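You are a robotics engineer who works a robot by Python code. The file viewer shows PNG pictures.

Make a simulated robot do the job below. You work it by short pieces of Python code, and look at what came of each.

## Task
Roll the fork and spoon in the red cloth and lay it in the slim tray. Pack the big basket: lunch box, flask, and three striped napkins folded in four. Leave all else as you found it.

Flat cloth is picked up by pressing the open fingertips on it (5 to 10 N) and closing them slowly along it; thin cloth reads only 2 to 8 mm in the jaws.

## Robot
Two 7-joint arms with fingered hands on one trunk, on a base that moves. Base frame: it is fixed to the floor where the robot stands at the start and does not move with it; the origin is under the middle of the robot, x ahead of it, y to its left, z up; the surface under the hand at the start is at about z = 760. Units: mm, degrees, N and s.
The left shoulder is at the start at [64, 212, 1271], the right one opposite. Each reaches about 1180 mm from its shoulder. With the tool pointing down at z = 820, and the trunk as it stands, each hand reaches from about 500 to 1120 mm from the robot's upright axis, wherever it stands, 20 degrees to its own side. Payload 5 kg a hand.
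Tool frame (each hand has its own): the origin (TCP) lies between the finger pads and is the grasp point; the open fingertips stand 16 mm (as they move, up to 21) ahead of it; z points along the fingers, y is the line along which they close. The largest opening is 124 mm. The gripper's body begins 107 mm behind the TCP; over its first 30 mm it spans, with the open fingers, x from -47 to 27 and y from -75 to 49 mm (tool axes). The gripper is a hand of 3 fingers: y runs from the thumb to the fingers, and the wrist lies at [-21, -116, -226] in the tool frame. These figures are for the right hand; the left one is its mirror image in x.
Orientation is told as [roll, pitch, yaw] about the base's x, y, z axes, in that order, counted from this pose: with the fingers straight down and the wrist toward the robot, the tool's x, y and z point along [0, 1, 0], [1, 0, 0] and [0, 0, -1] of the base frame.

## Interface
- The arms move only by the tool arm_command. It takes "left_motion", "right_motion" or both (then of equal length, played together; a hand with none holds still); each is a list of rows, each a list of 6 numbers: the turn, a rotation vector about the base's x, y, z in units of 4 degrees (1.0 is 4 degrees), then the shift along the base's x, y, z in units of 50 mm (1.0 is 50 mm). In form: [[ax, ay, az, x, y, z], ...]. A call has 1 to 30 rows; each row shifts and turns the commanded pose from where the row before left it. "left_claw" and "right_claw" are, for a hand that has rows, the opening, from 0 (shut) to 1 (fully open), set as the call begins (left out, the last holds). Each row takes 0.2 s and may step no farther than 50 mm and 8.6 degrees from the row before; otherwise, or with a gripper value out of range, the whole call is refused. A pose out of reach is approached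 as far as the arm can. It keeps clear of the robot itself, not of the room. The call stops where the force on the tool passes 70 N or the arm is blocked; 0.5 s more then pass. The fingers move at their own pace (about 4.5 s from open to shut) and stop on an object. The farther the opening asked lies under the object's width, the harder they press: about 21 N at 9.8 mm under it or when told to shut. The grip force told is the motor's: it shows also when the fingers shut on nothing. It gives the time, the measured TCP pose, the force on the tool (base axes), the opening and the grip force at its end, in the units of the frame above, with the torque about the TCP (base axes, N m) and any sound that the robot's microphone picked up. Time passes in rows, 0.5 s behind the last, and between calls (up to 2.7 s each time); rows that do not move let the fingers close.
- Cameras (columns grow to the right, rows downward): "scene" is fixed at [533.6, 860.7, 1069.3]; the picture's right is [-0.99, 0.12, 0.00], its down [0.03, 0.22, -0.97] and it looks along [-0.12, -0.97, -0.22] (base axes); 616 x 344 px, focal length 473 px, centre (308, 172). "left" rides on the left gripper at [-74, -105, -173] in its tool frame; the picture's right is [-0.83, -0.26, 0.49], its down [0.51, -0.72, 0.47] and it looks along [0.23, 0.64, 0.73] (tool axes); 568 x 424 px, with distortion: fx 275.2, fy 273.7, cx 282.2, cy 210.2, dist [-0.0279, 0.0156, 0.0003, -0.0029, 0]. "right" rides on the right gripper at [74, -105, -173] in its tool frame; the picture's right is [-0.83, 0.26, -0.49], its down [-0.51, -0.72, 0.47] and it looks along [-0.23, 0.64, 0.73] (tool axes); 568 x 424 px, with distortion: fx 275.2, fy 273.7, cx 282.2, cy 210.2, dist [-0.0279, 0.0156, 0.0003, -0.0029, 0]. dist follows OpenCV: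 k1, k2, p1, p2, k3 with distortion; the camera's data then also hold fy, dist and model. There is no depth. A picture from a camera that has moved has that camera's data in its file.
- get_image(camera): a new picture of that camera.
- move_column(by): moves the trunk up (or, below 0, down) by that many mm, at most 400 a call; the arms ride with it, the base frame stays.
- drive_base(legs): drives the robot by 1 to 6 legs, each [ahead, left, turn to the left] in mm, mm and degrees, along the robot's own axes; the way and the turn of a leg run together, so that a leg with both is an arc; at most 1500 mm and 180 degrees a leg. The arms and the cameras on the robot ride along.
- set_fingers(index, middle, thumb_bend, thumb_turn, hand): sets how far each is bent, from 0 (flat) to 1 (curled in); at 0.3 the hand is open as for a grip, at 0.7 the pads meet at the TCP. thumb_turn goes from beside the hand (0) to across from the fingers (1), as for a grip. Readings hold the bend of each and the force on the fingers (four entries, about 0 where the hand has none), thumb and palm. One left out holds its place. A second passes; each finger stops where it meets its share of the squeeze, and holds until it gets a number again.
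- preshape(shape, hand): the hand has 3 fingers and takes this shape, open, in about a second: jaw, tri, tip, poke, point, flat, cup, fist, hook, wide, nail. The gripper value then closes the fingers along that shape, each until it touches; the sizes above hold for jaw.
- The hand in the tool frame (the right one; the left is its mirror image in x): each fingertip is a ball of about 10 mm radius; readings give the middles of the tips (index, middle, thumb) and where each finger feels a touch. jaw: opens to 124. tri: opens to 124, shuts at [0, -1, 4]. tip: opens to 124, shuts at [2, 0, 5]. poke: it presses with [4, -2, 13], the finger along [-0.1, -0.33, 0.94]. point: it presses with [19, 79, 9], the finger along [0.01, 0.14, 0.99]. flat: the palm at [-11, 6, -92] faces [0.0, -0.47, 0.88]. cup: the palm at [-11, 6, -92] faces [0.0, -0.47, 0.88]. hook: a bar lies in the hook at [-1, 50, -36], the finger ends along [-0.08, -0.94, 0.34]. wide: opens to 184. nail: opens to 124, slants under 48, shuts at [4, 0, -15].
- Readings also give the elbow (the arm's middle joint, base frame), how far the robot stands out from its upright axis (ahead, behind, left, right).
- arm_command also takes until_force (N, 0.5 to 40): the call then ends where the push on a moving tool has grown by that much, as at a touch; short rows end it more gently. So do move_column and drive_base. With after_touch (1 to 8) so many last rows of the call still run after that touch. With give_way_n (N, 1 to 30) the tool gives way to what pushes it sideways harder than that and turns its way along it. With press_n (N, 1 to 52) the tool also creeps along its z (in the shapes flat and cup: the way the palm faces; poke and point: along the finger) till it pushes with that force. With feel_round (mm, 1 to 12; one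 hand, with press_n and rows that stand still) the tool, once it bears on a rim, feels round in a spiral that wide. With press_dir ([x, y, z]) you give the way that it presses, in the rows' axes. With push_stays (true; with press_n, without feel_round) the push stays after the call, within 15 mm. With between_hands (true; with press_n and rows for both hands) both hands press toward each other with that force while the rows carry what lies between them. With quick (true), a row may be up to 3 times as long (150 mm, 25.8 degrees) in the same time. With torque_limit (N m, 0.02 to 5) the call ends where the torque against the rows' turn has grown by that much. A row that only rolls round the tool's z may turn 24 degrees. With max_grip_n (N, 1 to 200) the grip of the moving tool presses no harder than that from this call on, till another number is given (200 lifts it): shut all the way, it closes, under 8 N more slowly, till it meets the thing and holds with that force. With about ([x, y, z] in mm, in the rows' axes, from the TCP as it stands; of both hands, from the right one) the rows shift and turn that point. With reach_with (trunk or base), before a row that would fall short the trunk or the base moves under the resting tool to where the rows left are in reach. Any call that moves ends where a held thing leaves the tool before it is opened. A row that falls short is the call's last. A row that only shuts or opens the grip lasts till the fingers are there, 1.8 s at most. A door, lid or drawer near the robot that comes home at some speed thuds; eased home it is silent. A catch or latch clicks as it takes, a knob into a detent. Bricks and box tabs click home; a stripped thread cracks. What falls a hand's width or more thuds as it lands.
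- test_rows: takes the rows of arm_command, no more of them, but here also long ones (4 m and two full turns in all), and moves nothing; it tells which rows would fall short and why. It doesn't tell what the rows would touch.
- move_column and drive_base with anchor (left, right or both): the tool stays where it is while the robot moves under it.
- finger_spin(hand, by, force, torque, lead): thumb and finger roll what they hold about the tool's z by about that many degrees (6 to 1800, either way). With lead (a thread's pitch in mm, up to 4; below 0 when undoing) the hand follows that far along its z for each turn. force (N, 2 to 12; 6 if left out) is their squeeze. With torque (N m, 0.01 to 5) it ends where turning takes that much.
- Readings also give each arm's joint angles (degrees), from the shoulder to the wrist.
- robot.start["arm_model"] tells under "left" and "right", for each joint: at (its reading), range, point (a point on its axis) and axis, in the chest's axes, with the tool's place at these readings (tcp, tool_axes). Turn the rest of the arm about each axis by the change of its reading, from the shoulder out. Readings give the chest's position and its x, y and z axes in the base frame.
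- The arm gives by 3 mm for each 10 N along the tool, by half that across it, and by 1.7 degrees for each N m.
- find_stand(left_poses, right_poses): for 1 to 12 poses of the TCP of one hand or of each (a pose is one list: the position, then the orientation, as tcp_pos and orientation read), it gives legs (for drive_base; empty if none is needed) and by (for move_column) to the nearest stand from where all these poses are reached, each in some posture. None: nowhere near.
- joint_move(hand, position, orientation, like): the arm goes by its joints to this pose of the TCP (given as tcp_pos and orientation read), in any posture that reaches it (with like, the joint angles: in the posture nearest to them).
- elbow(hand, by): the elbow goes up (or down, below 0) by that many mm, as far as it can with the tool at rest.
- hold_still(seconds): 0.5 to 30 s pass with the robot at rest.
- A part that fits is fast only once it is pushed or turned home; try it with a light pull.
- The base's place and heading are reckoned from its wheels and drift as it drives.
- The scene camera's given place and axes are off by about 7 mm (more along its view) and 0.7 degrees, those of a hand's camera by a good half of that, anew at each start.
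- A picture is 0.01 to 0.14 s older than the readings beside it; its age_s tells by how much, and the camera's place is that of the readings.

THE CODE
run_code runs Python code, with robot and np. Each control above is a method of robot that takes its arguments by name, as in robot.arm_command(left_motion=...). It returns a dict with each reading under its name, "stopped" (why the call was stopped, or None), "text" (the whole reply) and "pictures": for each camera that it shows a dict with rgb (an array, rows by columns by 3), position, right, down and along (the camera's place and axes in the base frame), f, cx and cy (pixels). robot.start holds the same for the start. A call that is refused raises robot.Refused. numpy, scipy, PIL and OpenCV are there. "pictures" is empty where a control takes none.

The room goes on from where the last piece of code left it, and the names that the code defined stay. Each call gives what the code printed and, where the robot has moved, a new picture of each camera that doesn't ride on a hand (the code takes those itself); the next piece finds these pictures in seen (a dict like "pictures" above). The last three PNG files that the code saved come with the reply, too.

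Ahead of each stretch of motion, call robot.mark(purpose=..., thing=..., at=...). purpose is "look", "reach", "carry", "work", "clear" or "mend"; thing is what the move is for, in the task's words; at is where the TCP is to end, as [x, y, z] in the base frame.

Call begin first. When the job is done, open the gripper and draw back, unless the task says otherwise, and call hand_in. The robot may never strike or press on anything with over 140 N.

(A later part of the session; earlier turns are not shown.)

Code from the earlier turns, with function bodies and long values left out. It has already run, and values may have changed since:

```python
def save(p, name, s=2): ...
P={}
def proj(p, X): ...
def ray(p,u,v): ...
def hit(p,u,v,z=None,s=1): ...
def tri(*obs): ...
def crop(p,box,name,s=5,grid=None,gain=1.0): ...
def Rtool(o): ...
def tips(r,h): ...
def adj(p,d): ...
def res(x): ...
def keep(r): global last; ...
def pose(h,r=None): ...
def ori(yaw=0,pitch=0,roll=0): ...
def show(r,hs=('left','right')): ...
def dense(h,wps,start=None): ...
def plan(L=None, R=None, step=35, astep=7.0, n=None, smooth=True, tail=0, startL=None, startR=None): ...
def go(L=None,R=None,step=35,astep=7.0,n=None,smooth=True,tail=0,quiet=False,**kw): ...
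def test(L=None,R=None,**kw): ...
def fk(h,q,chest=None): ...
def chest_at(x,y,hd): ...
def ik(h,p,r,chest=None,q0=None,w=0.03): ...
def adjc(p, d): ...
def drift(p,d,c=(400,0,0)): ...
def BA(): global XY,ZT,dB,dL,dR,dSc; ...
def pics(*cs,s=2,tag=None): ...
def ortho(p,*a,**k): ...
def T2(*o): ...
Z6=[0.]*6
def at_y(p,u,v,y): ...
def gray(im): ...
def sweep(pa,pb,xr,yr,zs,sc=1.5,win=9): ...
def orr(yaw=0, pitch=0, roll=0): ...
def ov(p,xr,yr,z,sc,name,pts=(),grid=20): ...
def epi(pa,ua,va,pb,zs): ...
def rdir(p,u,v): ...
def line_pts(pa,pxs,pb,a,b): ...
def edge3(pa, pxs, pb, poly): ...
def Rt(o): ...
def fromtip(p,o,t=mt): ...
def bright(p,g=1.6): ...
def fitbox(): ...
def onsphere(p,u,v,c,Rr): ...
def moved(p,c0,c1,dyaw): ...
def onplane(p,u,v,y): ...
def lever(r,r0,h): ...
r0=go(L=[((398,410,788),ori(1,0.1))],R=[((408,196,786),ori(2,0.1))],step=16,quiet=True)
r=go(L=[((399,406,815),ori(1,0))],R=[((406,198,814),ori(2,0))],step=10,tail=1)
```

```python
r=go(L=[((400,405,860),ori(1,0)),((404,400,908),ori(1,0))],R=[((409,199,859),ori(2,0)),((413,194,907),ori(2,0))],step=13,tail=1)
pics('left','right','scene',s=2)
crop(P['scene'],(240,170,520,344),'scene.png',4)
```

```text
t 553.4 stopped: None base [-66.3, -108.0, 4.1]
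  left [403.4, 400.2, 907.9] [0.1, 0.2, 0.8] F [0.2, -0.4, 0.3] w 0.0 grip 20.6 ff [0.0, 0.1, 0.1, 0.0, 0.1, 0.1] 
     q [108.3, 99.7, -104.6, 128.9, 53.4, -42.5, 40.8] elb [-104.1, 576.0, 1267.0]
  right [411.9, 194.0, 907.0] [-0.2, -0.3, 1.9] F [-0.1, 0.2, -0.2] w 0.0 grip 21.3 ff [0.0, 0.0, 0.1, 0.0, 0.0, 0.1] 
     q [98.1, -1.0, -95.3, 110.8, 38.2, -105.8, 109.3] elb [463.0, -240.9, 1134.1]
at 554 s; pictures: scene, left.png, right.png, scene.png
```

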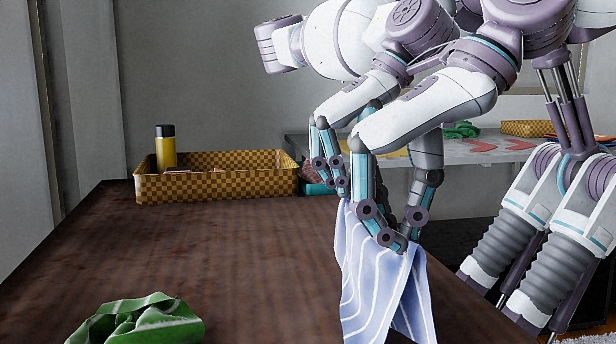

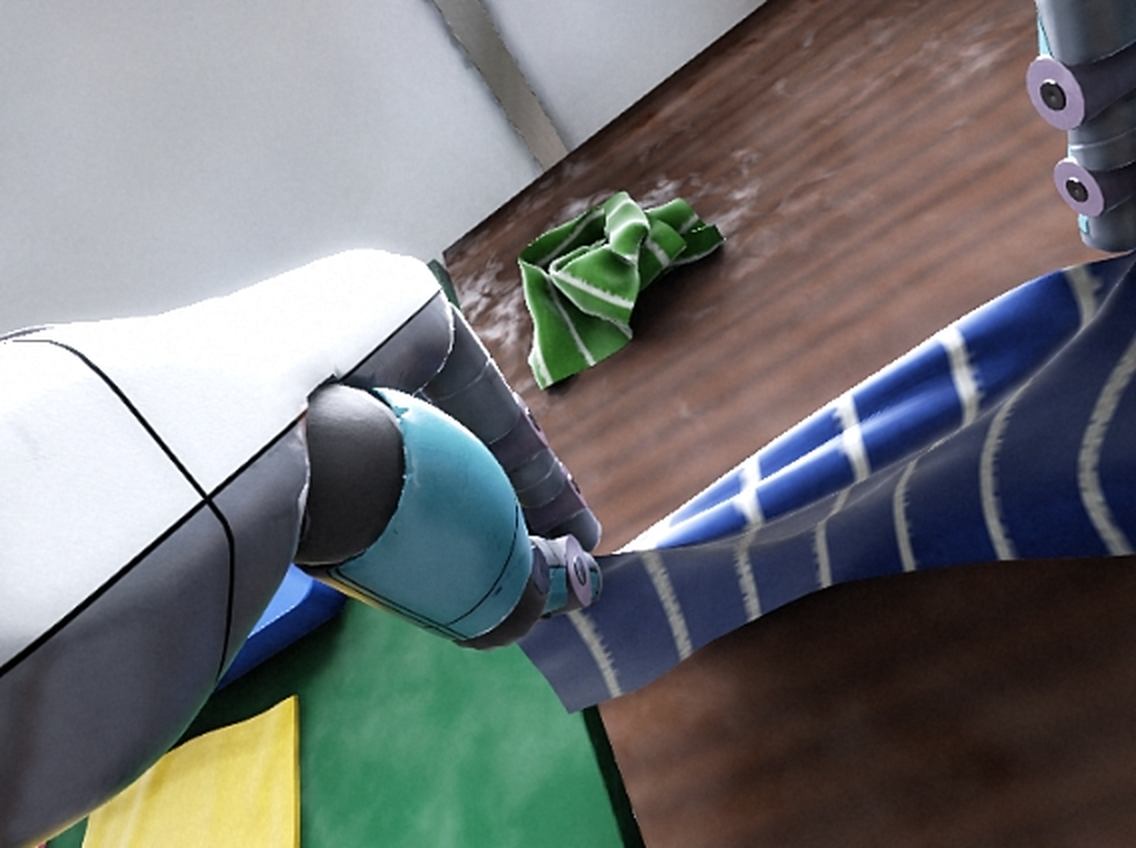

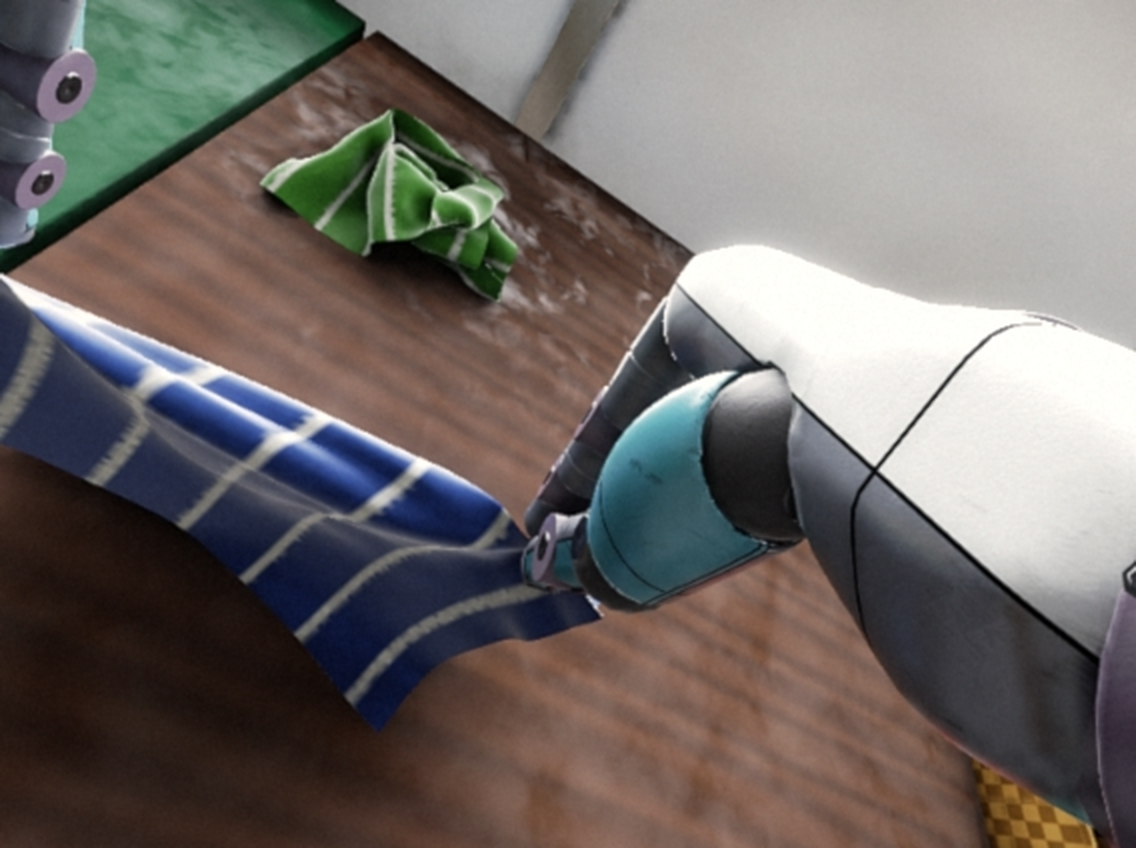

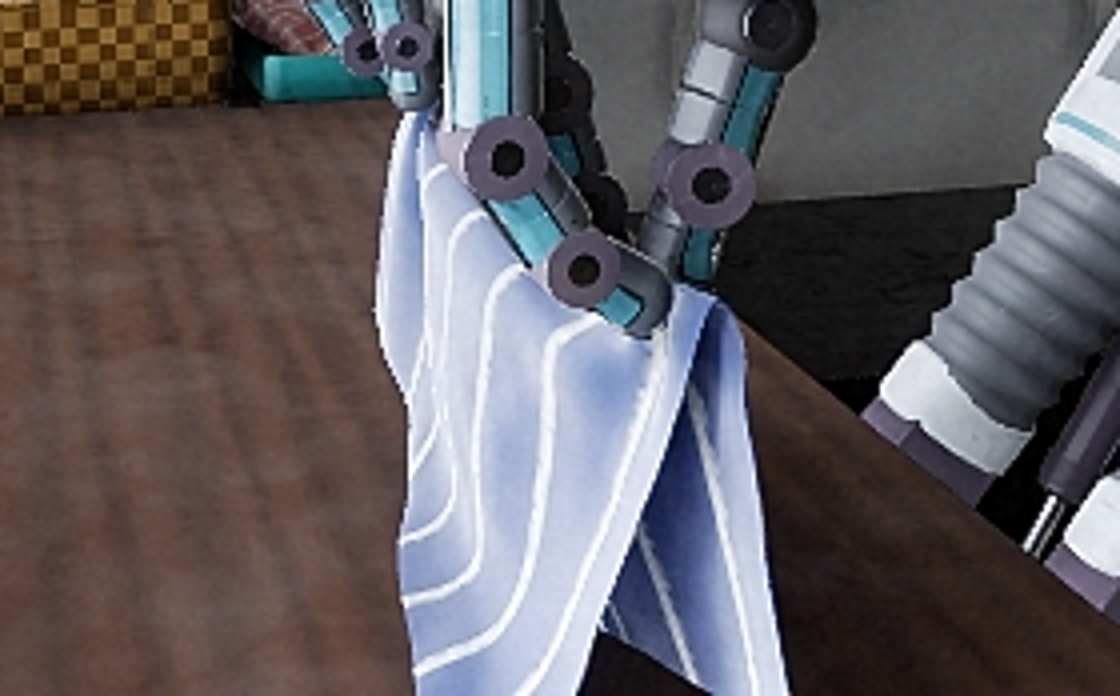

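```python
Lw=[((408,385,938),ori(1,0)),((440,290,945),ori(2,0)),((470,190,935),ori(3,0))]
Rw=[((417,179,937),ori(2,0)),((452,84,944),ori(3,0)),((486,-16,934),ori(4,0))]
r=go(L=Lw,R=Rw,step=[12,18,16],tail=1)
pics('left','right','scene',s=2)
crop(P['scene'],(220,130,420,300),'scene.png',5)
```

```text
t 561.1 stopped: None base [-66.3, -108.0, 4.1]
  left [470.0, 190.3, 935.4] [0.4, 0.0, 2.9] F [0.0, -0.3, 0.3] w 0.0 grip 20.7 ff [0.0, 0.0, 0.0, 0.0, 0.0, 0.0] 
     q [110.9, 73.6, -103.9, 137.2, 40.2, -65.9, 74.9] elb [112.0, 564.1, 1252.3]
  right [486.6, -15.9, 933.9] [0.0, -0.1, 3.9] F [0.5, 0.5, -0.2] w 0.0 grip 20.9 ff [0.0, 0.1, 0.0, 0.0, 0.0, 0.0] 
     q [105.2, 28.0, -97.0, 128.3, 40.3, -93.9, 101.6] elb [456.1, -479.2, 1197.1]
at 562 s; pictures: scene, left.png, right.png, scene.png
```

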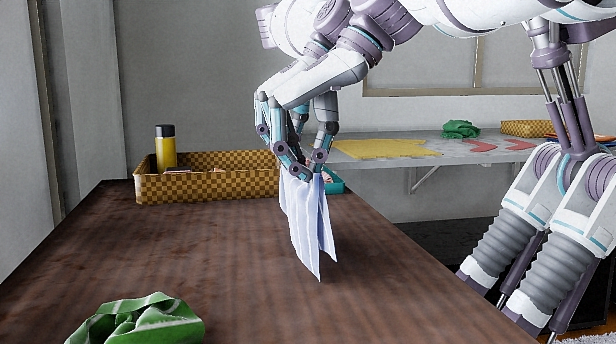

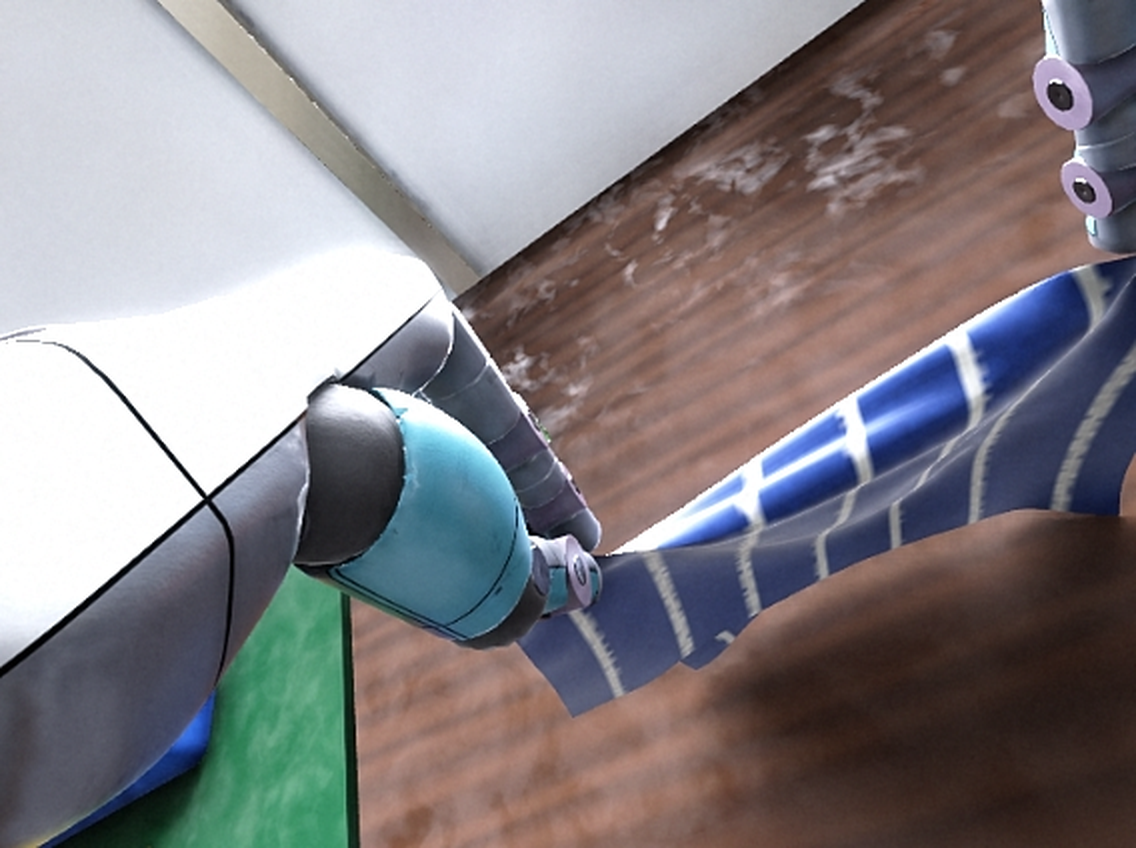

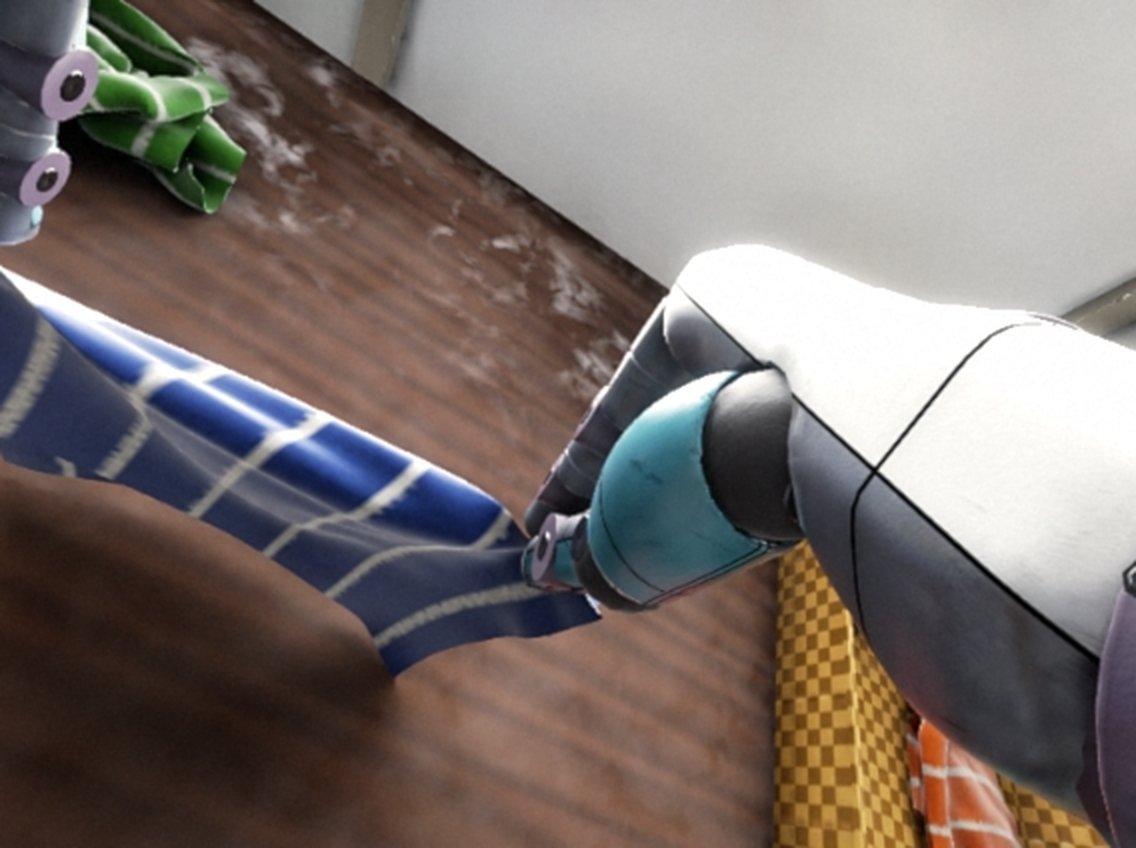

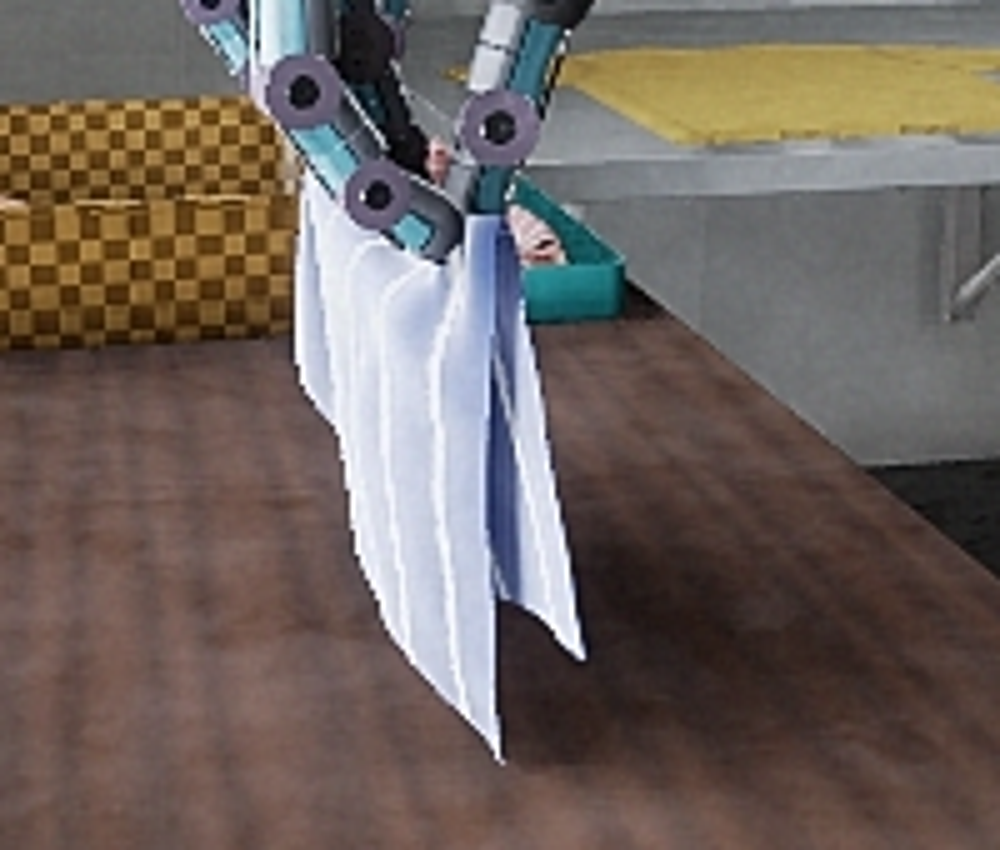

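```python
L_,R_,S_=P['left'],P['right'],P['scene']
sc=lambda u,v:(S_,2*(220+u/5),2*(130+v/5))
print('near-left',T2((L_,574,716),sc(585,660)))
print('far-left',T2((L_,695,670),sc(502,764)))
print('near-right',T2((L_,1120,516),(R_,395,682)))
for u,v in [(300,385),(355,555),(410,650)]:
    for y in (-50,30,110): 
        o,d=ray(S_,220+u/5,130+v/5); print((u,v),(o+d*(y-o[1])/d[1]).round(),end=' ')
    print()
for a,b in [((1060,510),(375,640)),((972,522),(328,596)),((893,548),(265,553)),((820,578),(192,514))]: print(T2((L_,*a),(R_,*b)))
```

```text
near-left (array([434.7, 260.1, 817.6]), array([0.4, 0.4]))
far-left (array([447.9, 204.4, 761.5]), array([1.7, 1.7]))
near-right (array([440.6, -10.8, 785.8]), array([2.7, 2.7]))
(300, 385) [493. -50. 809.] (300, 385) [498.  30. 832.] (300, 385) [503. 110. 855.] 
(355, 555) [472. -50. 736.] (355, 555) [479.  30. 766.] (355, 555) [485. 110. 795.] 
(410, 650) [450. -50. 694.] (410, 650) [458.  30. 727.] (410, 650) [467. 110. 760.] 
(array([447.8,  12.1, 806.5]), array([3.6, 3.6]))
(array([456.1,  43.5, 806.2]), array([2.8, 2.8]))
(array([456.5,  79.7, 814.9]), array([3., 3.]))
(array([454.7, 115.3, 820.1]), array([2.6, 2.6]))
at 562 s; pictures: none, as the robot has not moved
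```

```python
Lw=[((486,176,913),ori(3,0)),((470,160,890),ori(3,0))]
Rw=[((496,-31,920),ori(4,0)),((488,-48,904),ori(4,0))]
r=go(L=Lw,R=Rw,step=9,tail=1)
pics('left','right','scene',s=2)
crop(P['scene'],(220,130,420,300),'scene.png',5)
```

```text
t 564.6 stopped: None base [-66.3, -108.0, 4.1]
  left [470.1, 160.2, 890.2] [-0.2, 0.1, 3.3] F [-0.1, -0.1, 0.5] w 0.0 grip 20.8 ff [0.0, 0.0, 0.0, 0.1, 0.0, 0.0] 
     q [106.4, 68.6, -106.0, 136.0, 33.0, -66.3, 81.8] elb [148.0, 551.2, 1233.0]
  right [488.0, -48.5, 904.2] [0.1, 0.2, 4.2] F [0.4, 0.2, -0.3] w 0.0 grip 21.5 ff [0.0, 0.0, 0.0, 0.0, 0.0, 0.1] 
     q [103.2, 32.4, -99.4, 129.4, 36.6, -90.6, 100.4] elb [440.1, -513.0, 1184.1]
at 566 s; pictures: scene, left.png, right.png, scene.png
```

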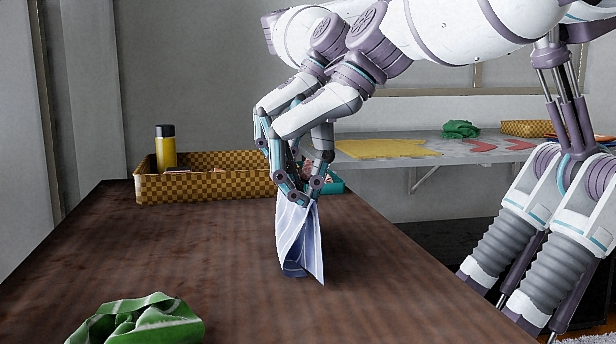

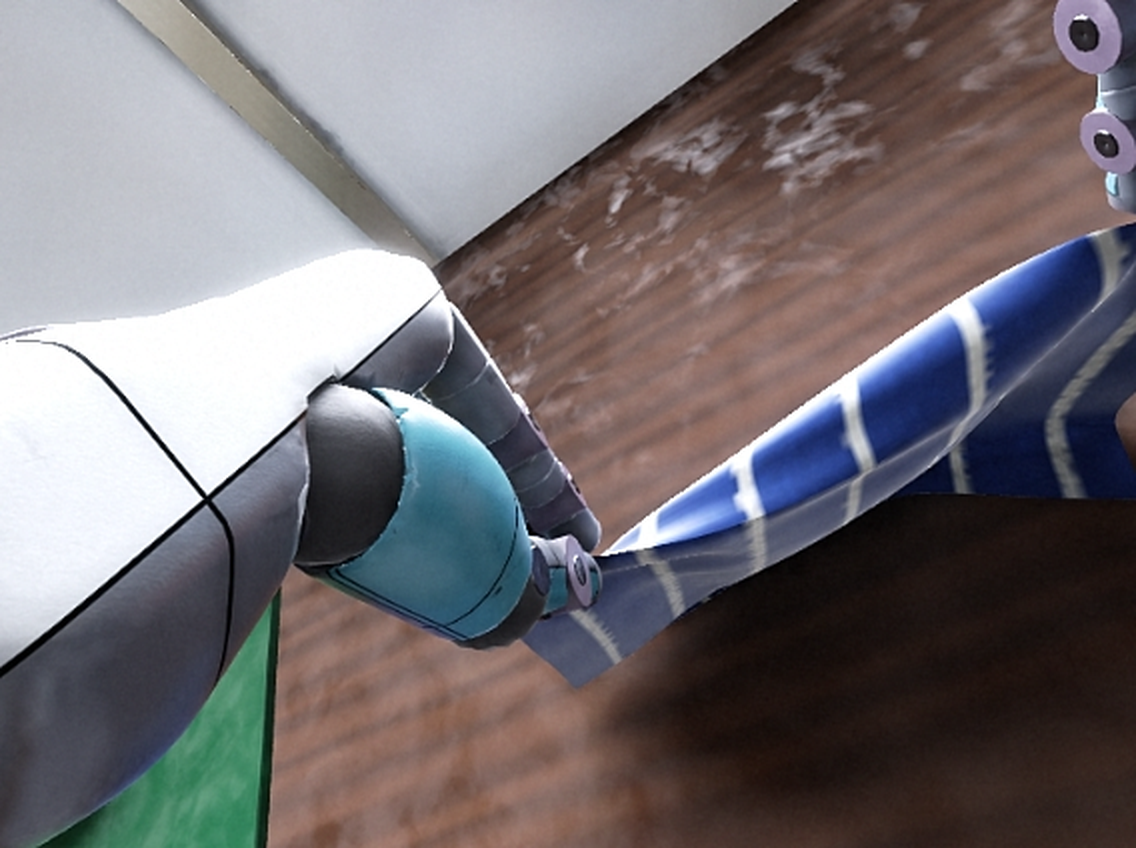

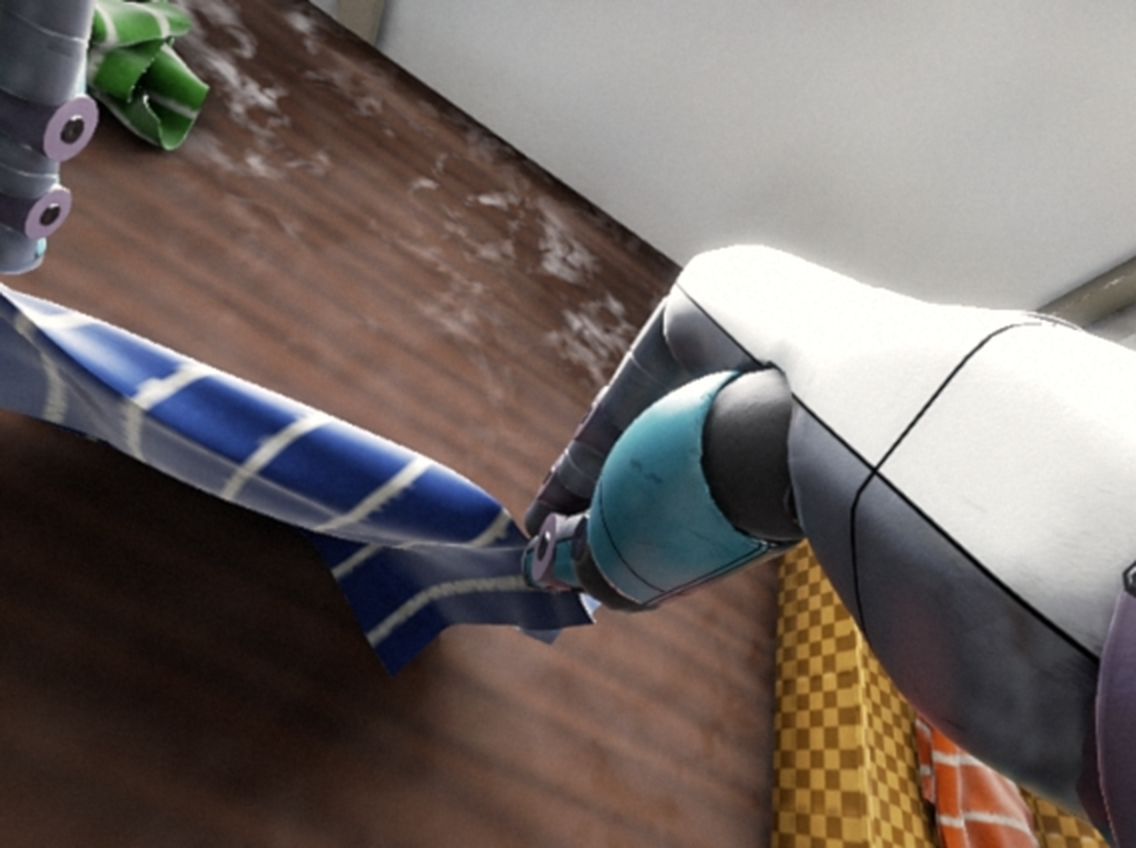

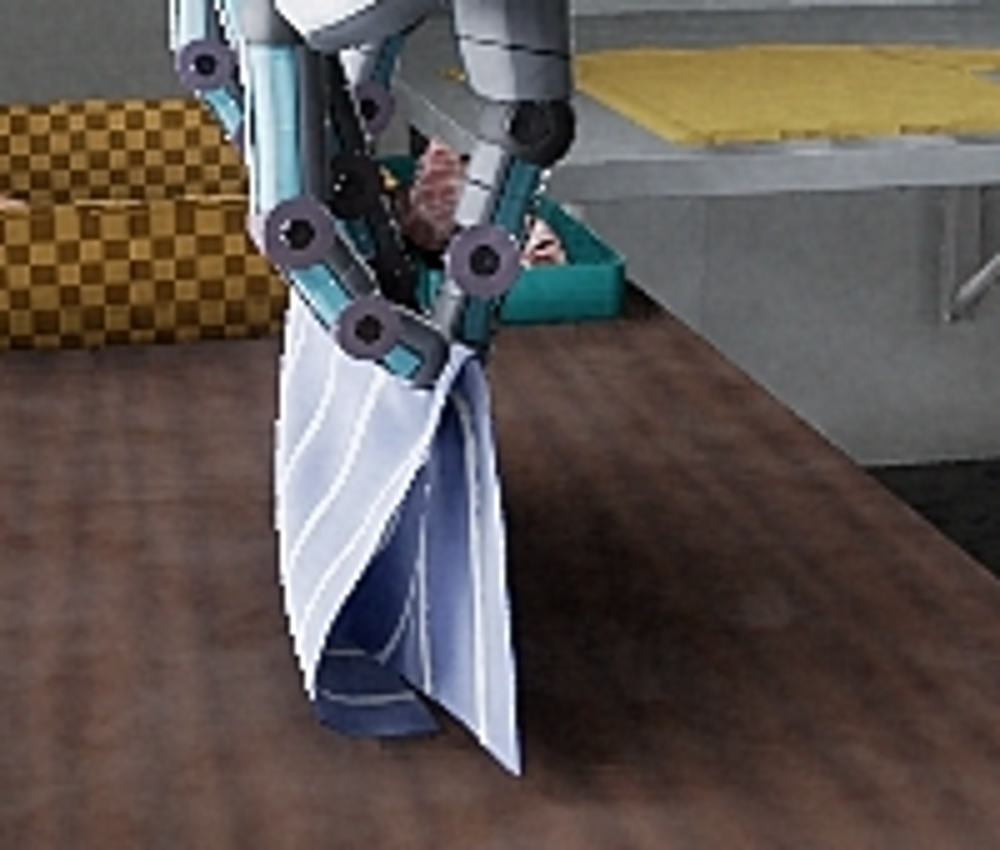

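```python
pics('left','right','scene',s=2)
print(pose('left')); print(pose('right'))
import inspect
```

```text
(array([470.1, 160.2, 890.2]), Rotation.from_matrix(array([[ 0.9983403 , -0.05756976,  0.00154149],
                            [ 0.05756394,  0.99833538,  0.00358533],
                            [-0.00174533, -0.00349065,  0.99999238]])))
(array([488. , -48.5, 904.2]), Rotation.from_matrix(array([[ 0.9973084 , -0.07323201,  0.0036091 ],
                            [ 0.07323775,  0.9973134 , -0.00148499],
                            [-0.00349065,  0.00174532,  0.99999238]])))
at 569 s; pictures: left.png, right.png, scene.png
```

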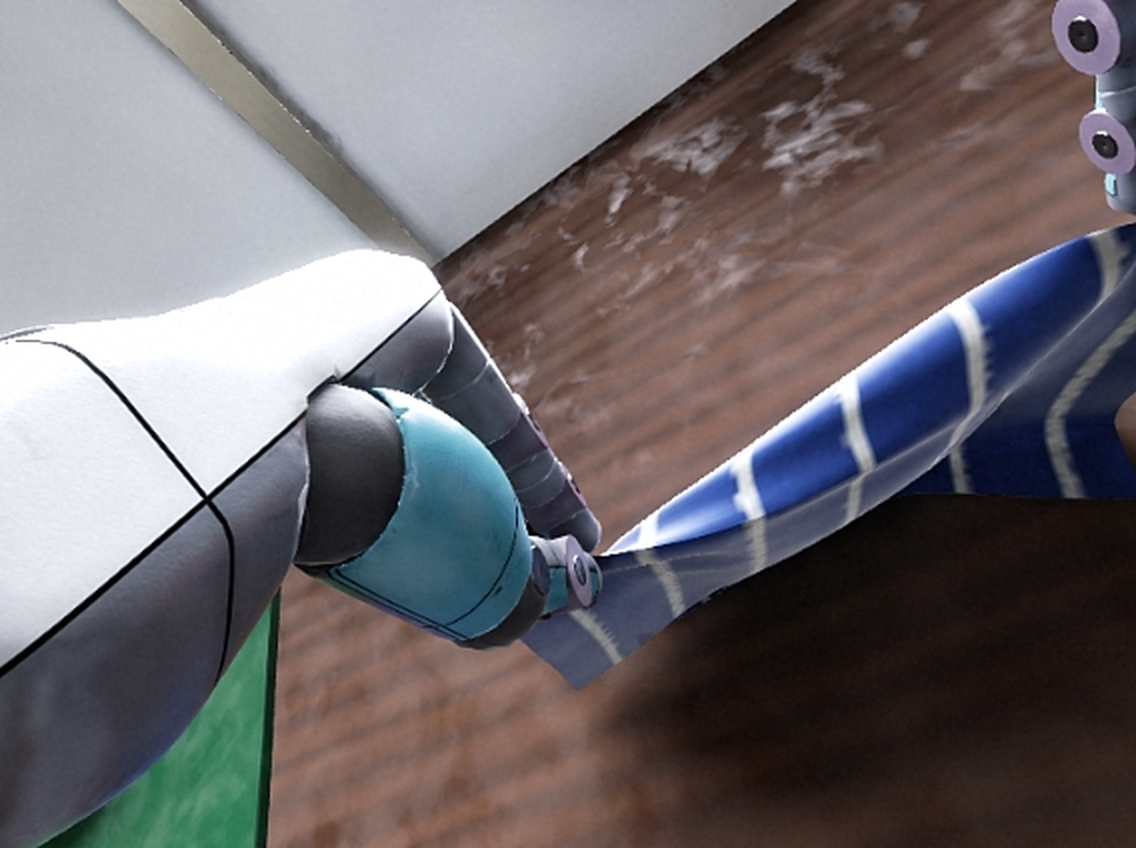

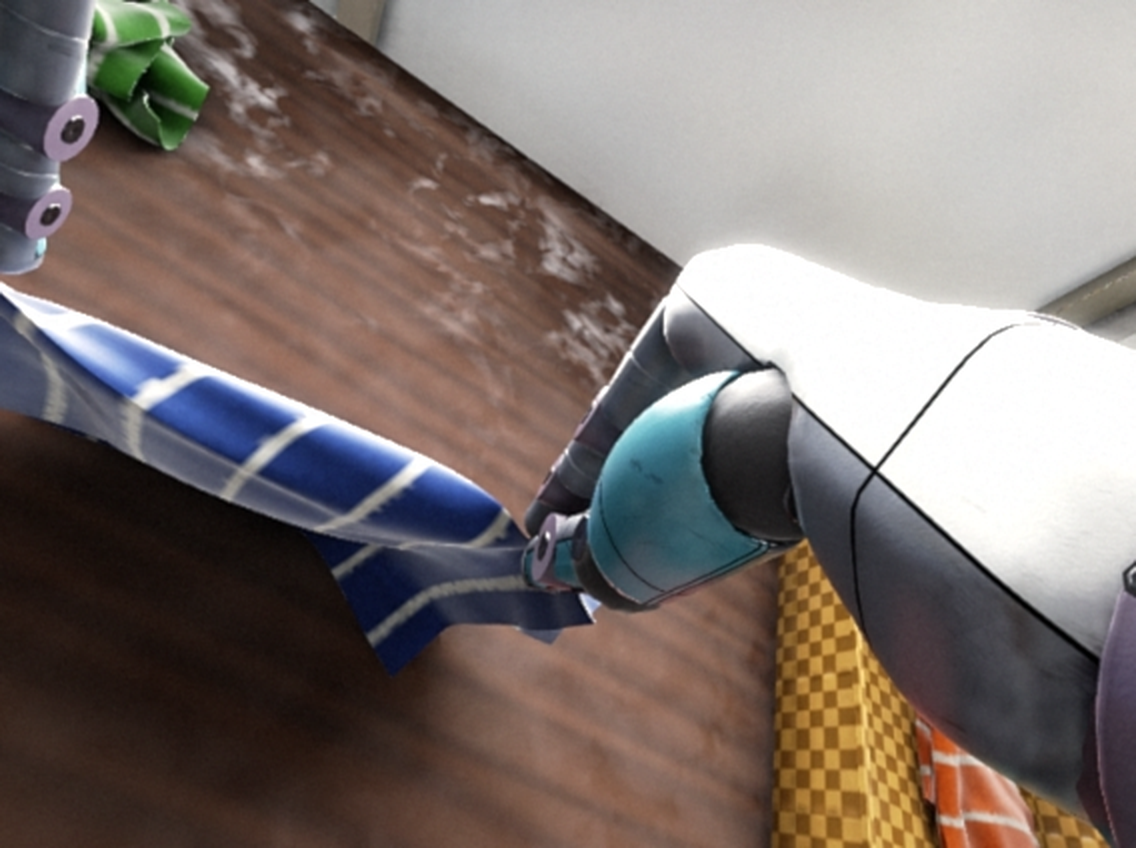

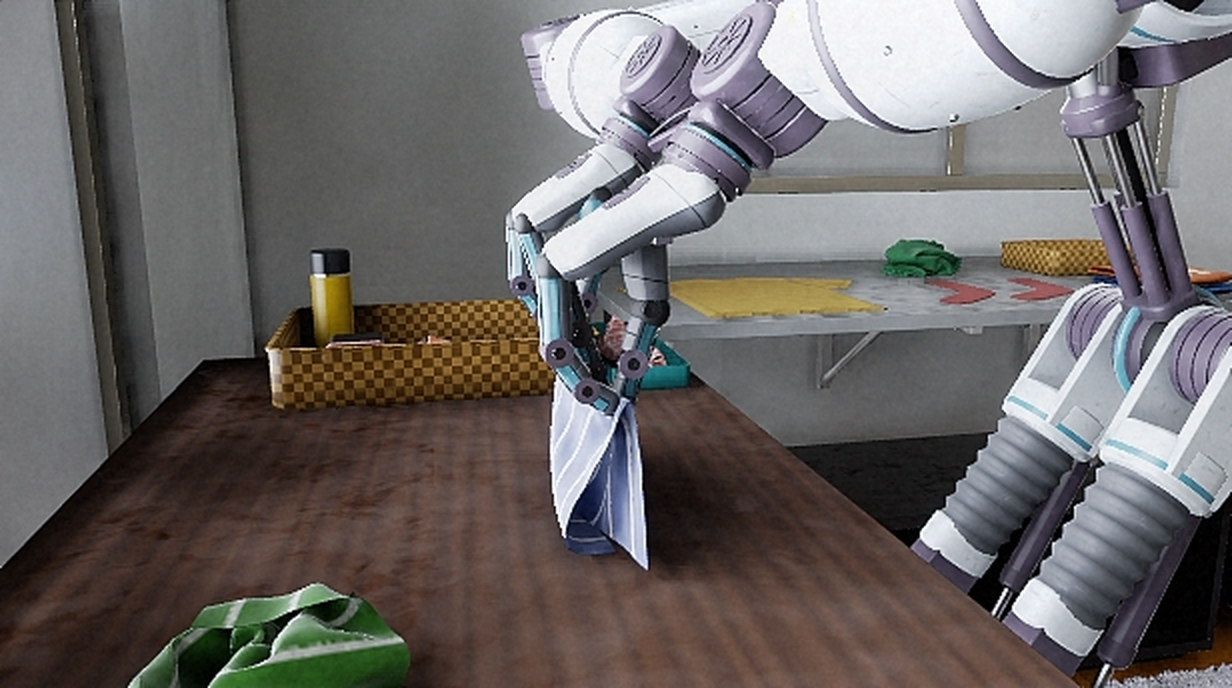

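```python
robot.mark(purpose='work',thing='blue striped napkin',at=[588,170,794])
r=go(L=[([477,160.5,874],ori(3,3)),([535,165,828],ori(3,14)),([588,169,794],ori(3,26))],
     R=[([494,-47.5,880],ori(4,3)),([552,-42.5,830],ori(4,14)),([605,-38.5,794],ori(4,26))],step=16,astep=4)
pics('left','right','scene',s=2)
```

```text
t 572.0 stopped: None base [-66.3, -108.0, 4.1]
  left [588.0, 168.6, 794.5] [0.1, 25.9, 3.1] F [0.0, -0.4, 0.6] w 0.0 grip 20.4 ff [0.0, 0.1, 0.0, 0.0, 0.0, 0.0] 
     q [106.0, 49.7, -106.4, 99.6, 70.6, -62.0, 55.3] elb [282.0, 470.0, 1214.0]
  right [605.5, -38.0, 793.6] [0.2, 25.8, 4.1] F [0.4, 0.8, 0.1] w 0.0 grip 20.9 ff [0.0, 0.1, 0.1, 0.0, 0.0, 0.0] 
     q [98.8, 26.1, -96.6, 93.4, 64.2, -74.0, 72.7] elb [450.1, -463.9, 1148.8]
at 572 s; pictures: scene, left.png, right.png, scene.png
```

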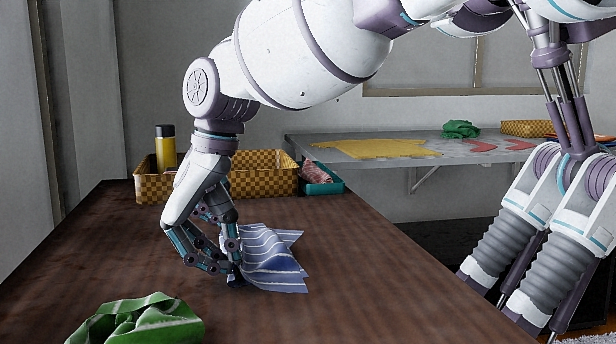

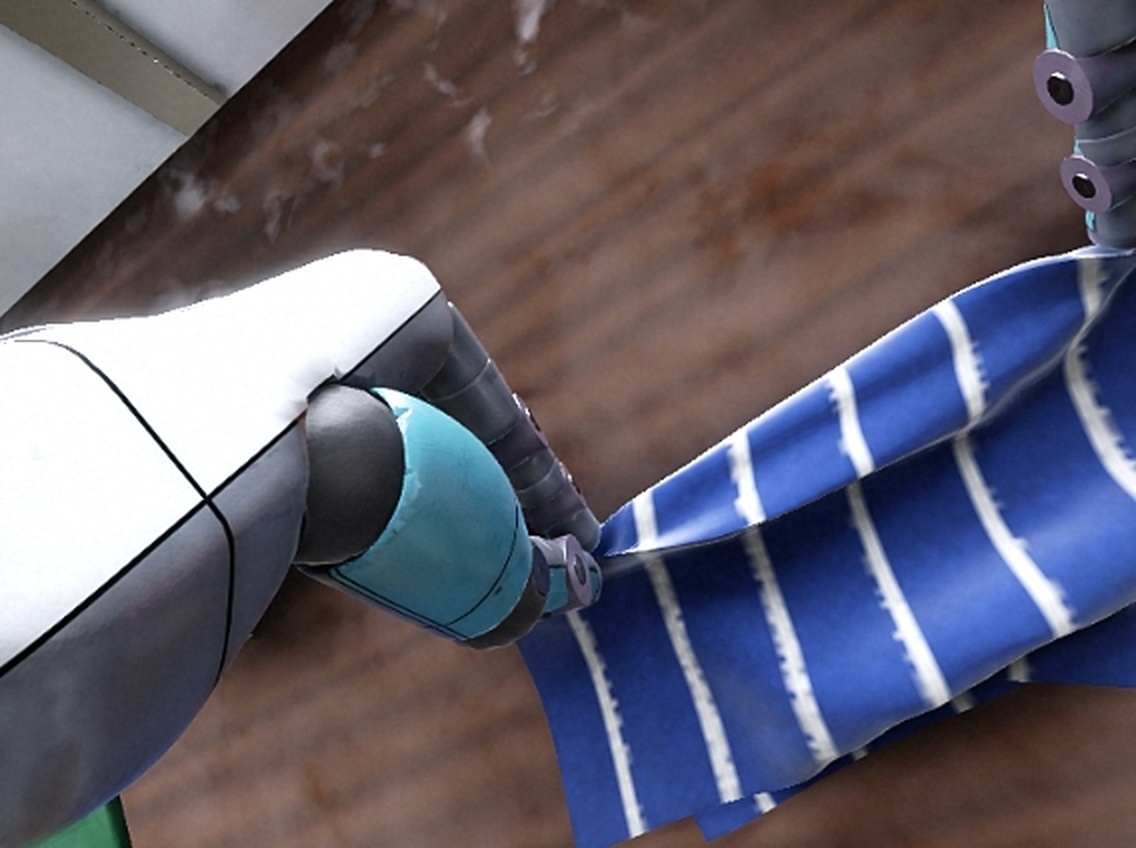

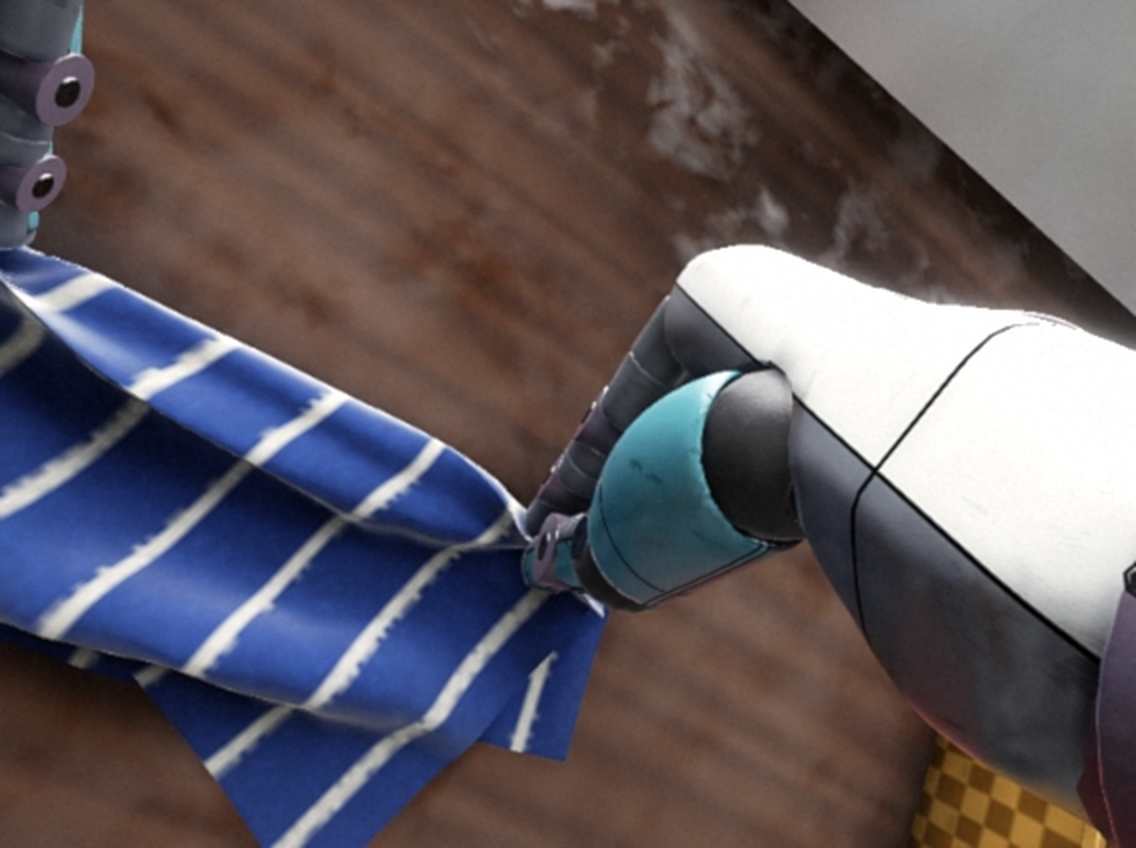

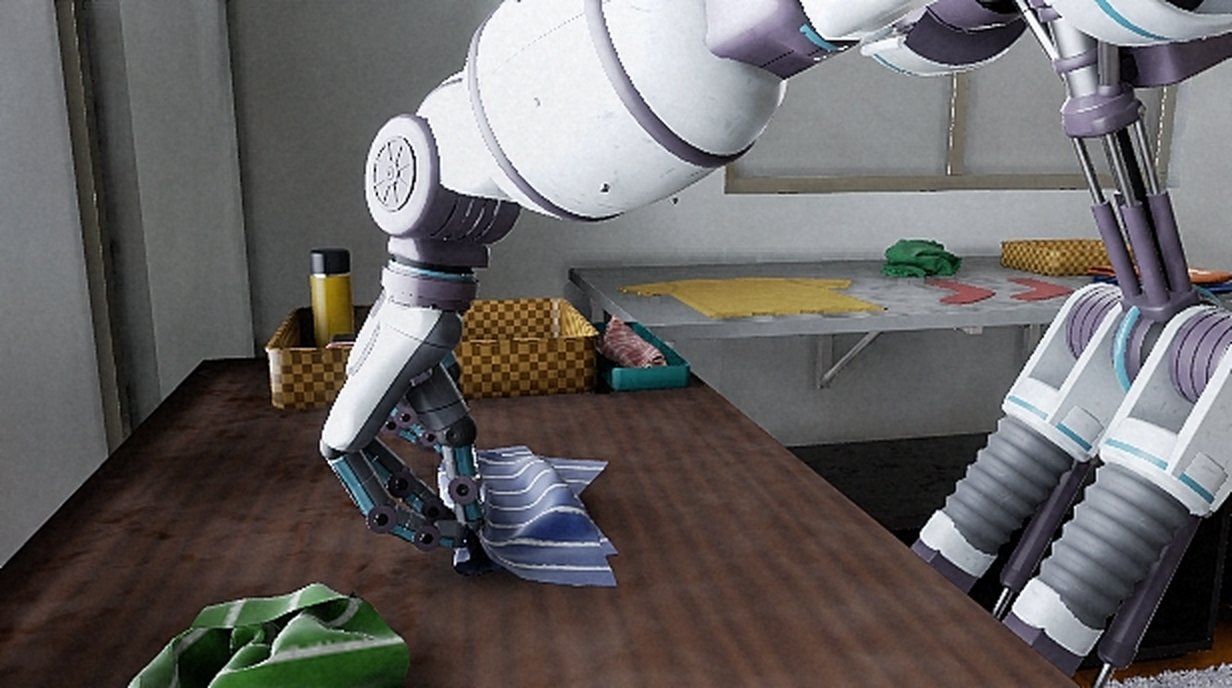

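```python
ov(P['right'],(400,680),(-140,240),764,2.6,'a.png')
ov(P['left'],(400,680),(-140,240),764,2.6,'b.png')
crop(P['scene'],(200,200,330,310),'c.png',8,10,1.3)
```

```text
at 572 s; pictures: a.png, b.png, c.png
```

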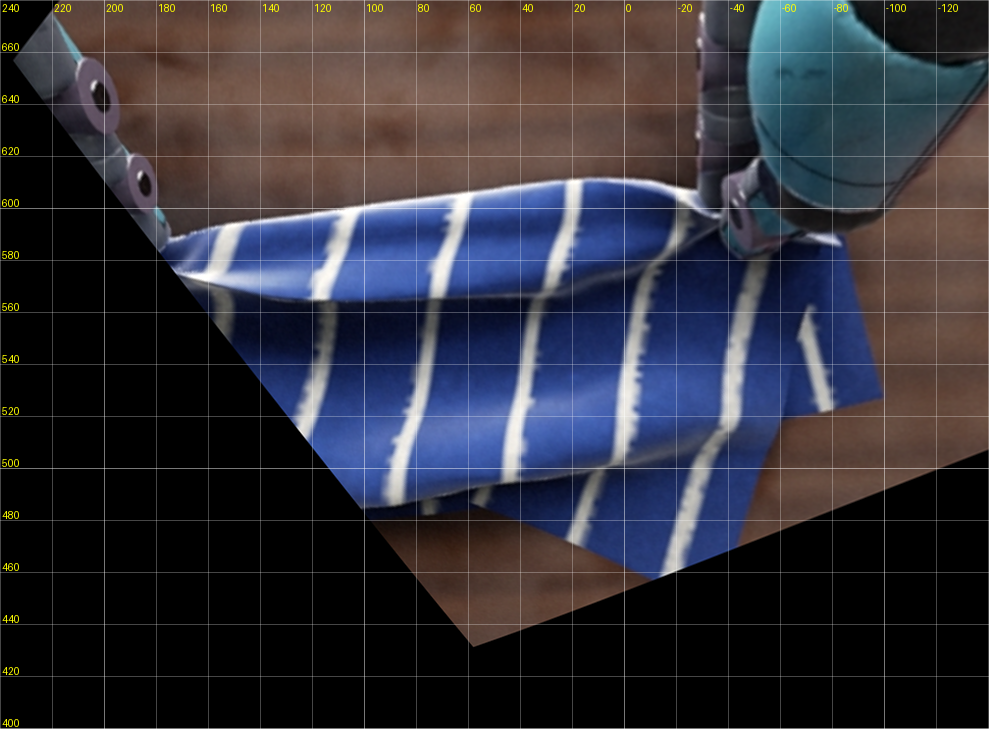

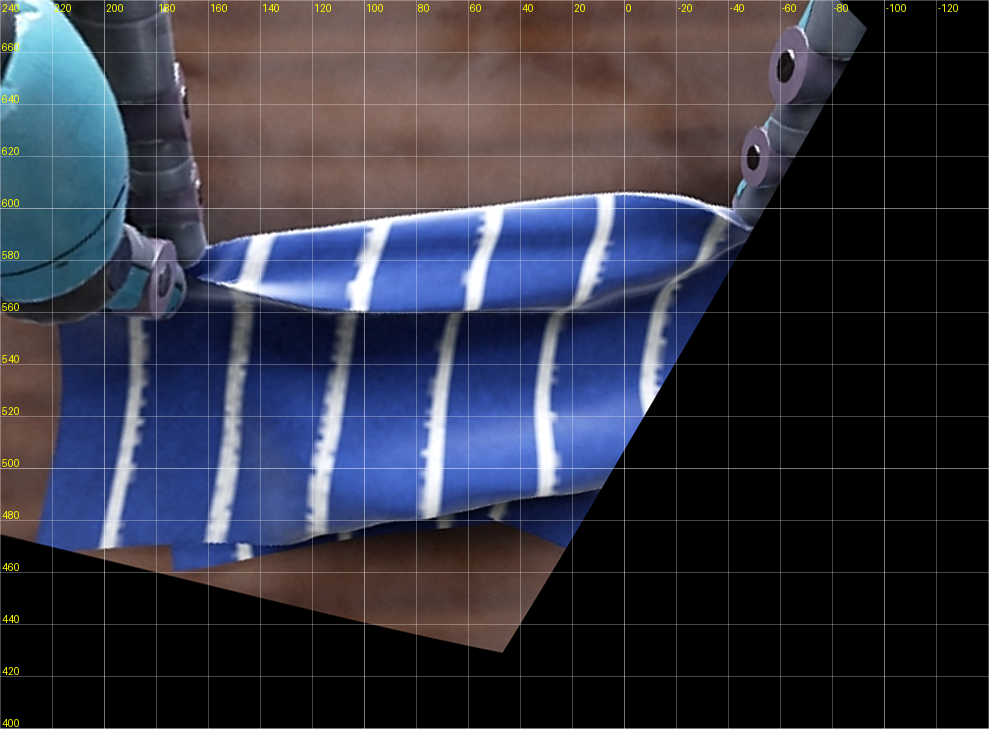

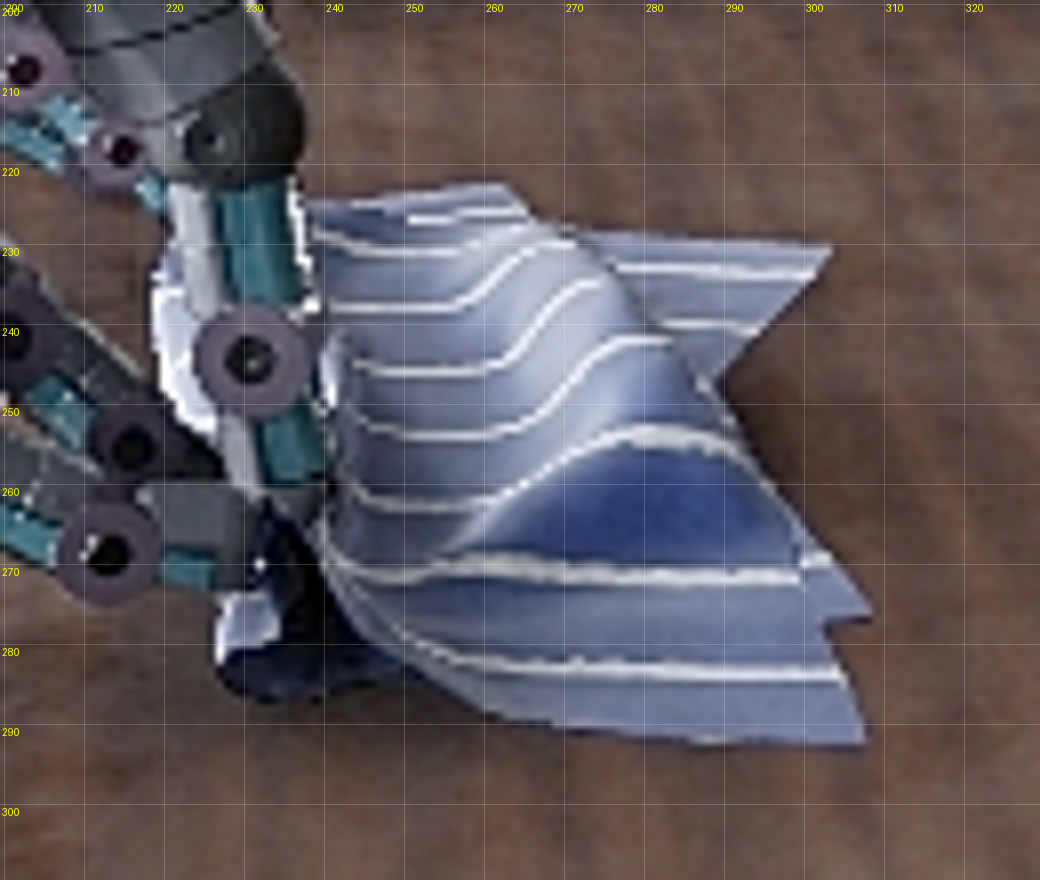

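```python
robot.mark(purpose='mend',thing='blue striped napkin',at=[503,207,835])
r=go(L=[([592,169,794],ori(3,24)),([600,170,797],ori(3,20)),([603,172,830],ori(3,10)),([560,190,850],ori(2,4)),([503,207,838],ori(0,0))],
     R=[([609,-38,794],ori(4,24)),([617,-37,797],ori(4,20)),([620,-36,830],ori(2,10)),([560,-32,850],ori(-8,4)),([476,-28,838],ori(-18,0))],step=14,astep=3.5,left_claw=0.38,right_claw=0.38)
pics('left','right','scene',s=0)
ov(P['right'],(400,680),(-140,260),764,2.6,'a.png')
ov(P['left'],(400,680),(-140,260),764,2.6,'b.png')
crop(P['scene'],(190,190,330,310),'c.png',7,10,1.3)
```

```text
t 576.1 stopped: None base [-66.3, -108.0, 4.1]
  left [502.7, 206.9, 838.1] [-0.3, 0.2, 0.1] F [0.1, 0.1, 0.8] w 47.8 grip 0.1 ff [0.1, 0.0, 0.0, 0.1, 0.1, 0.0] 
     q [102.1, 70.3, -106.2, 127.0, 31.6, -54.8, 74.6] elb [132.1, 555.1, 1220.9]
  right [475.3, -28.1, 837.9] [0.0, 0.3, -17.9] F [0.2, 0.0, -0.5] w 45.2 grip 0.0 ff [0.0, 0.0, 0.0, 0.0, 0.0, 0.1] 
     q [96.3, 23.3, -101.1, 122.2, 35.4, -104.4, 121.8] elb [450.0, -442.9, 1124.8]
at 576 s; pictures: scene, a.png, b.png, c.png
```

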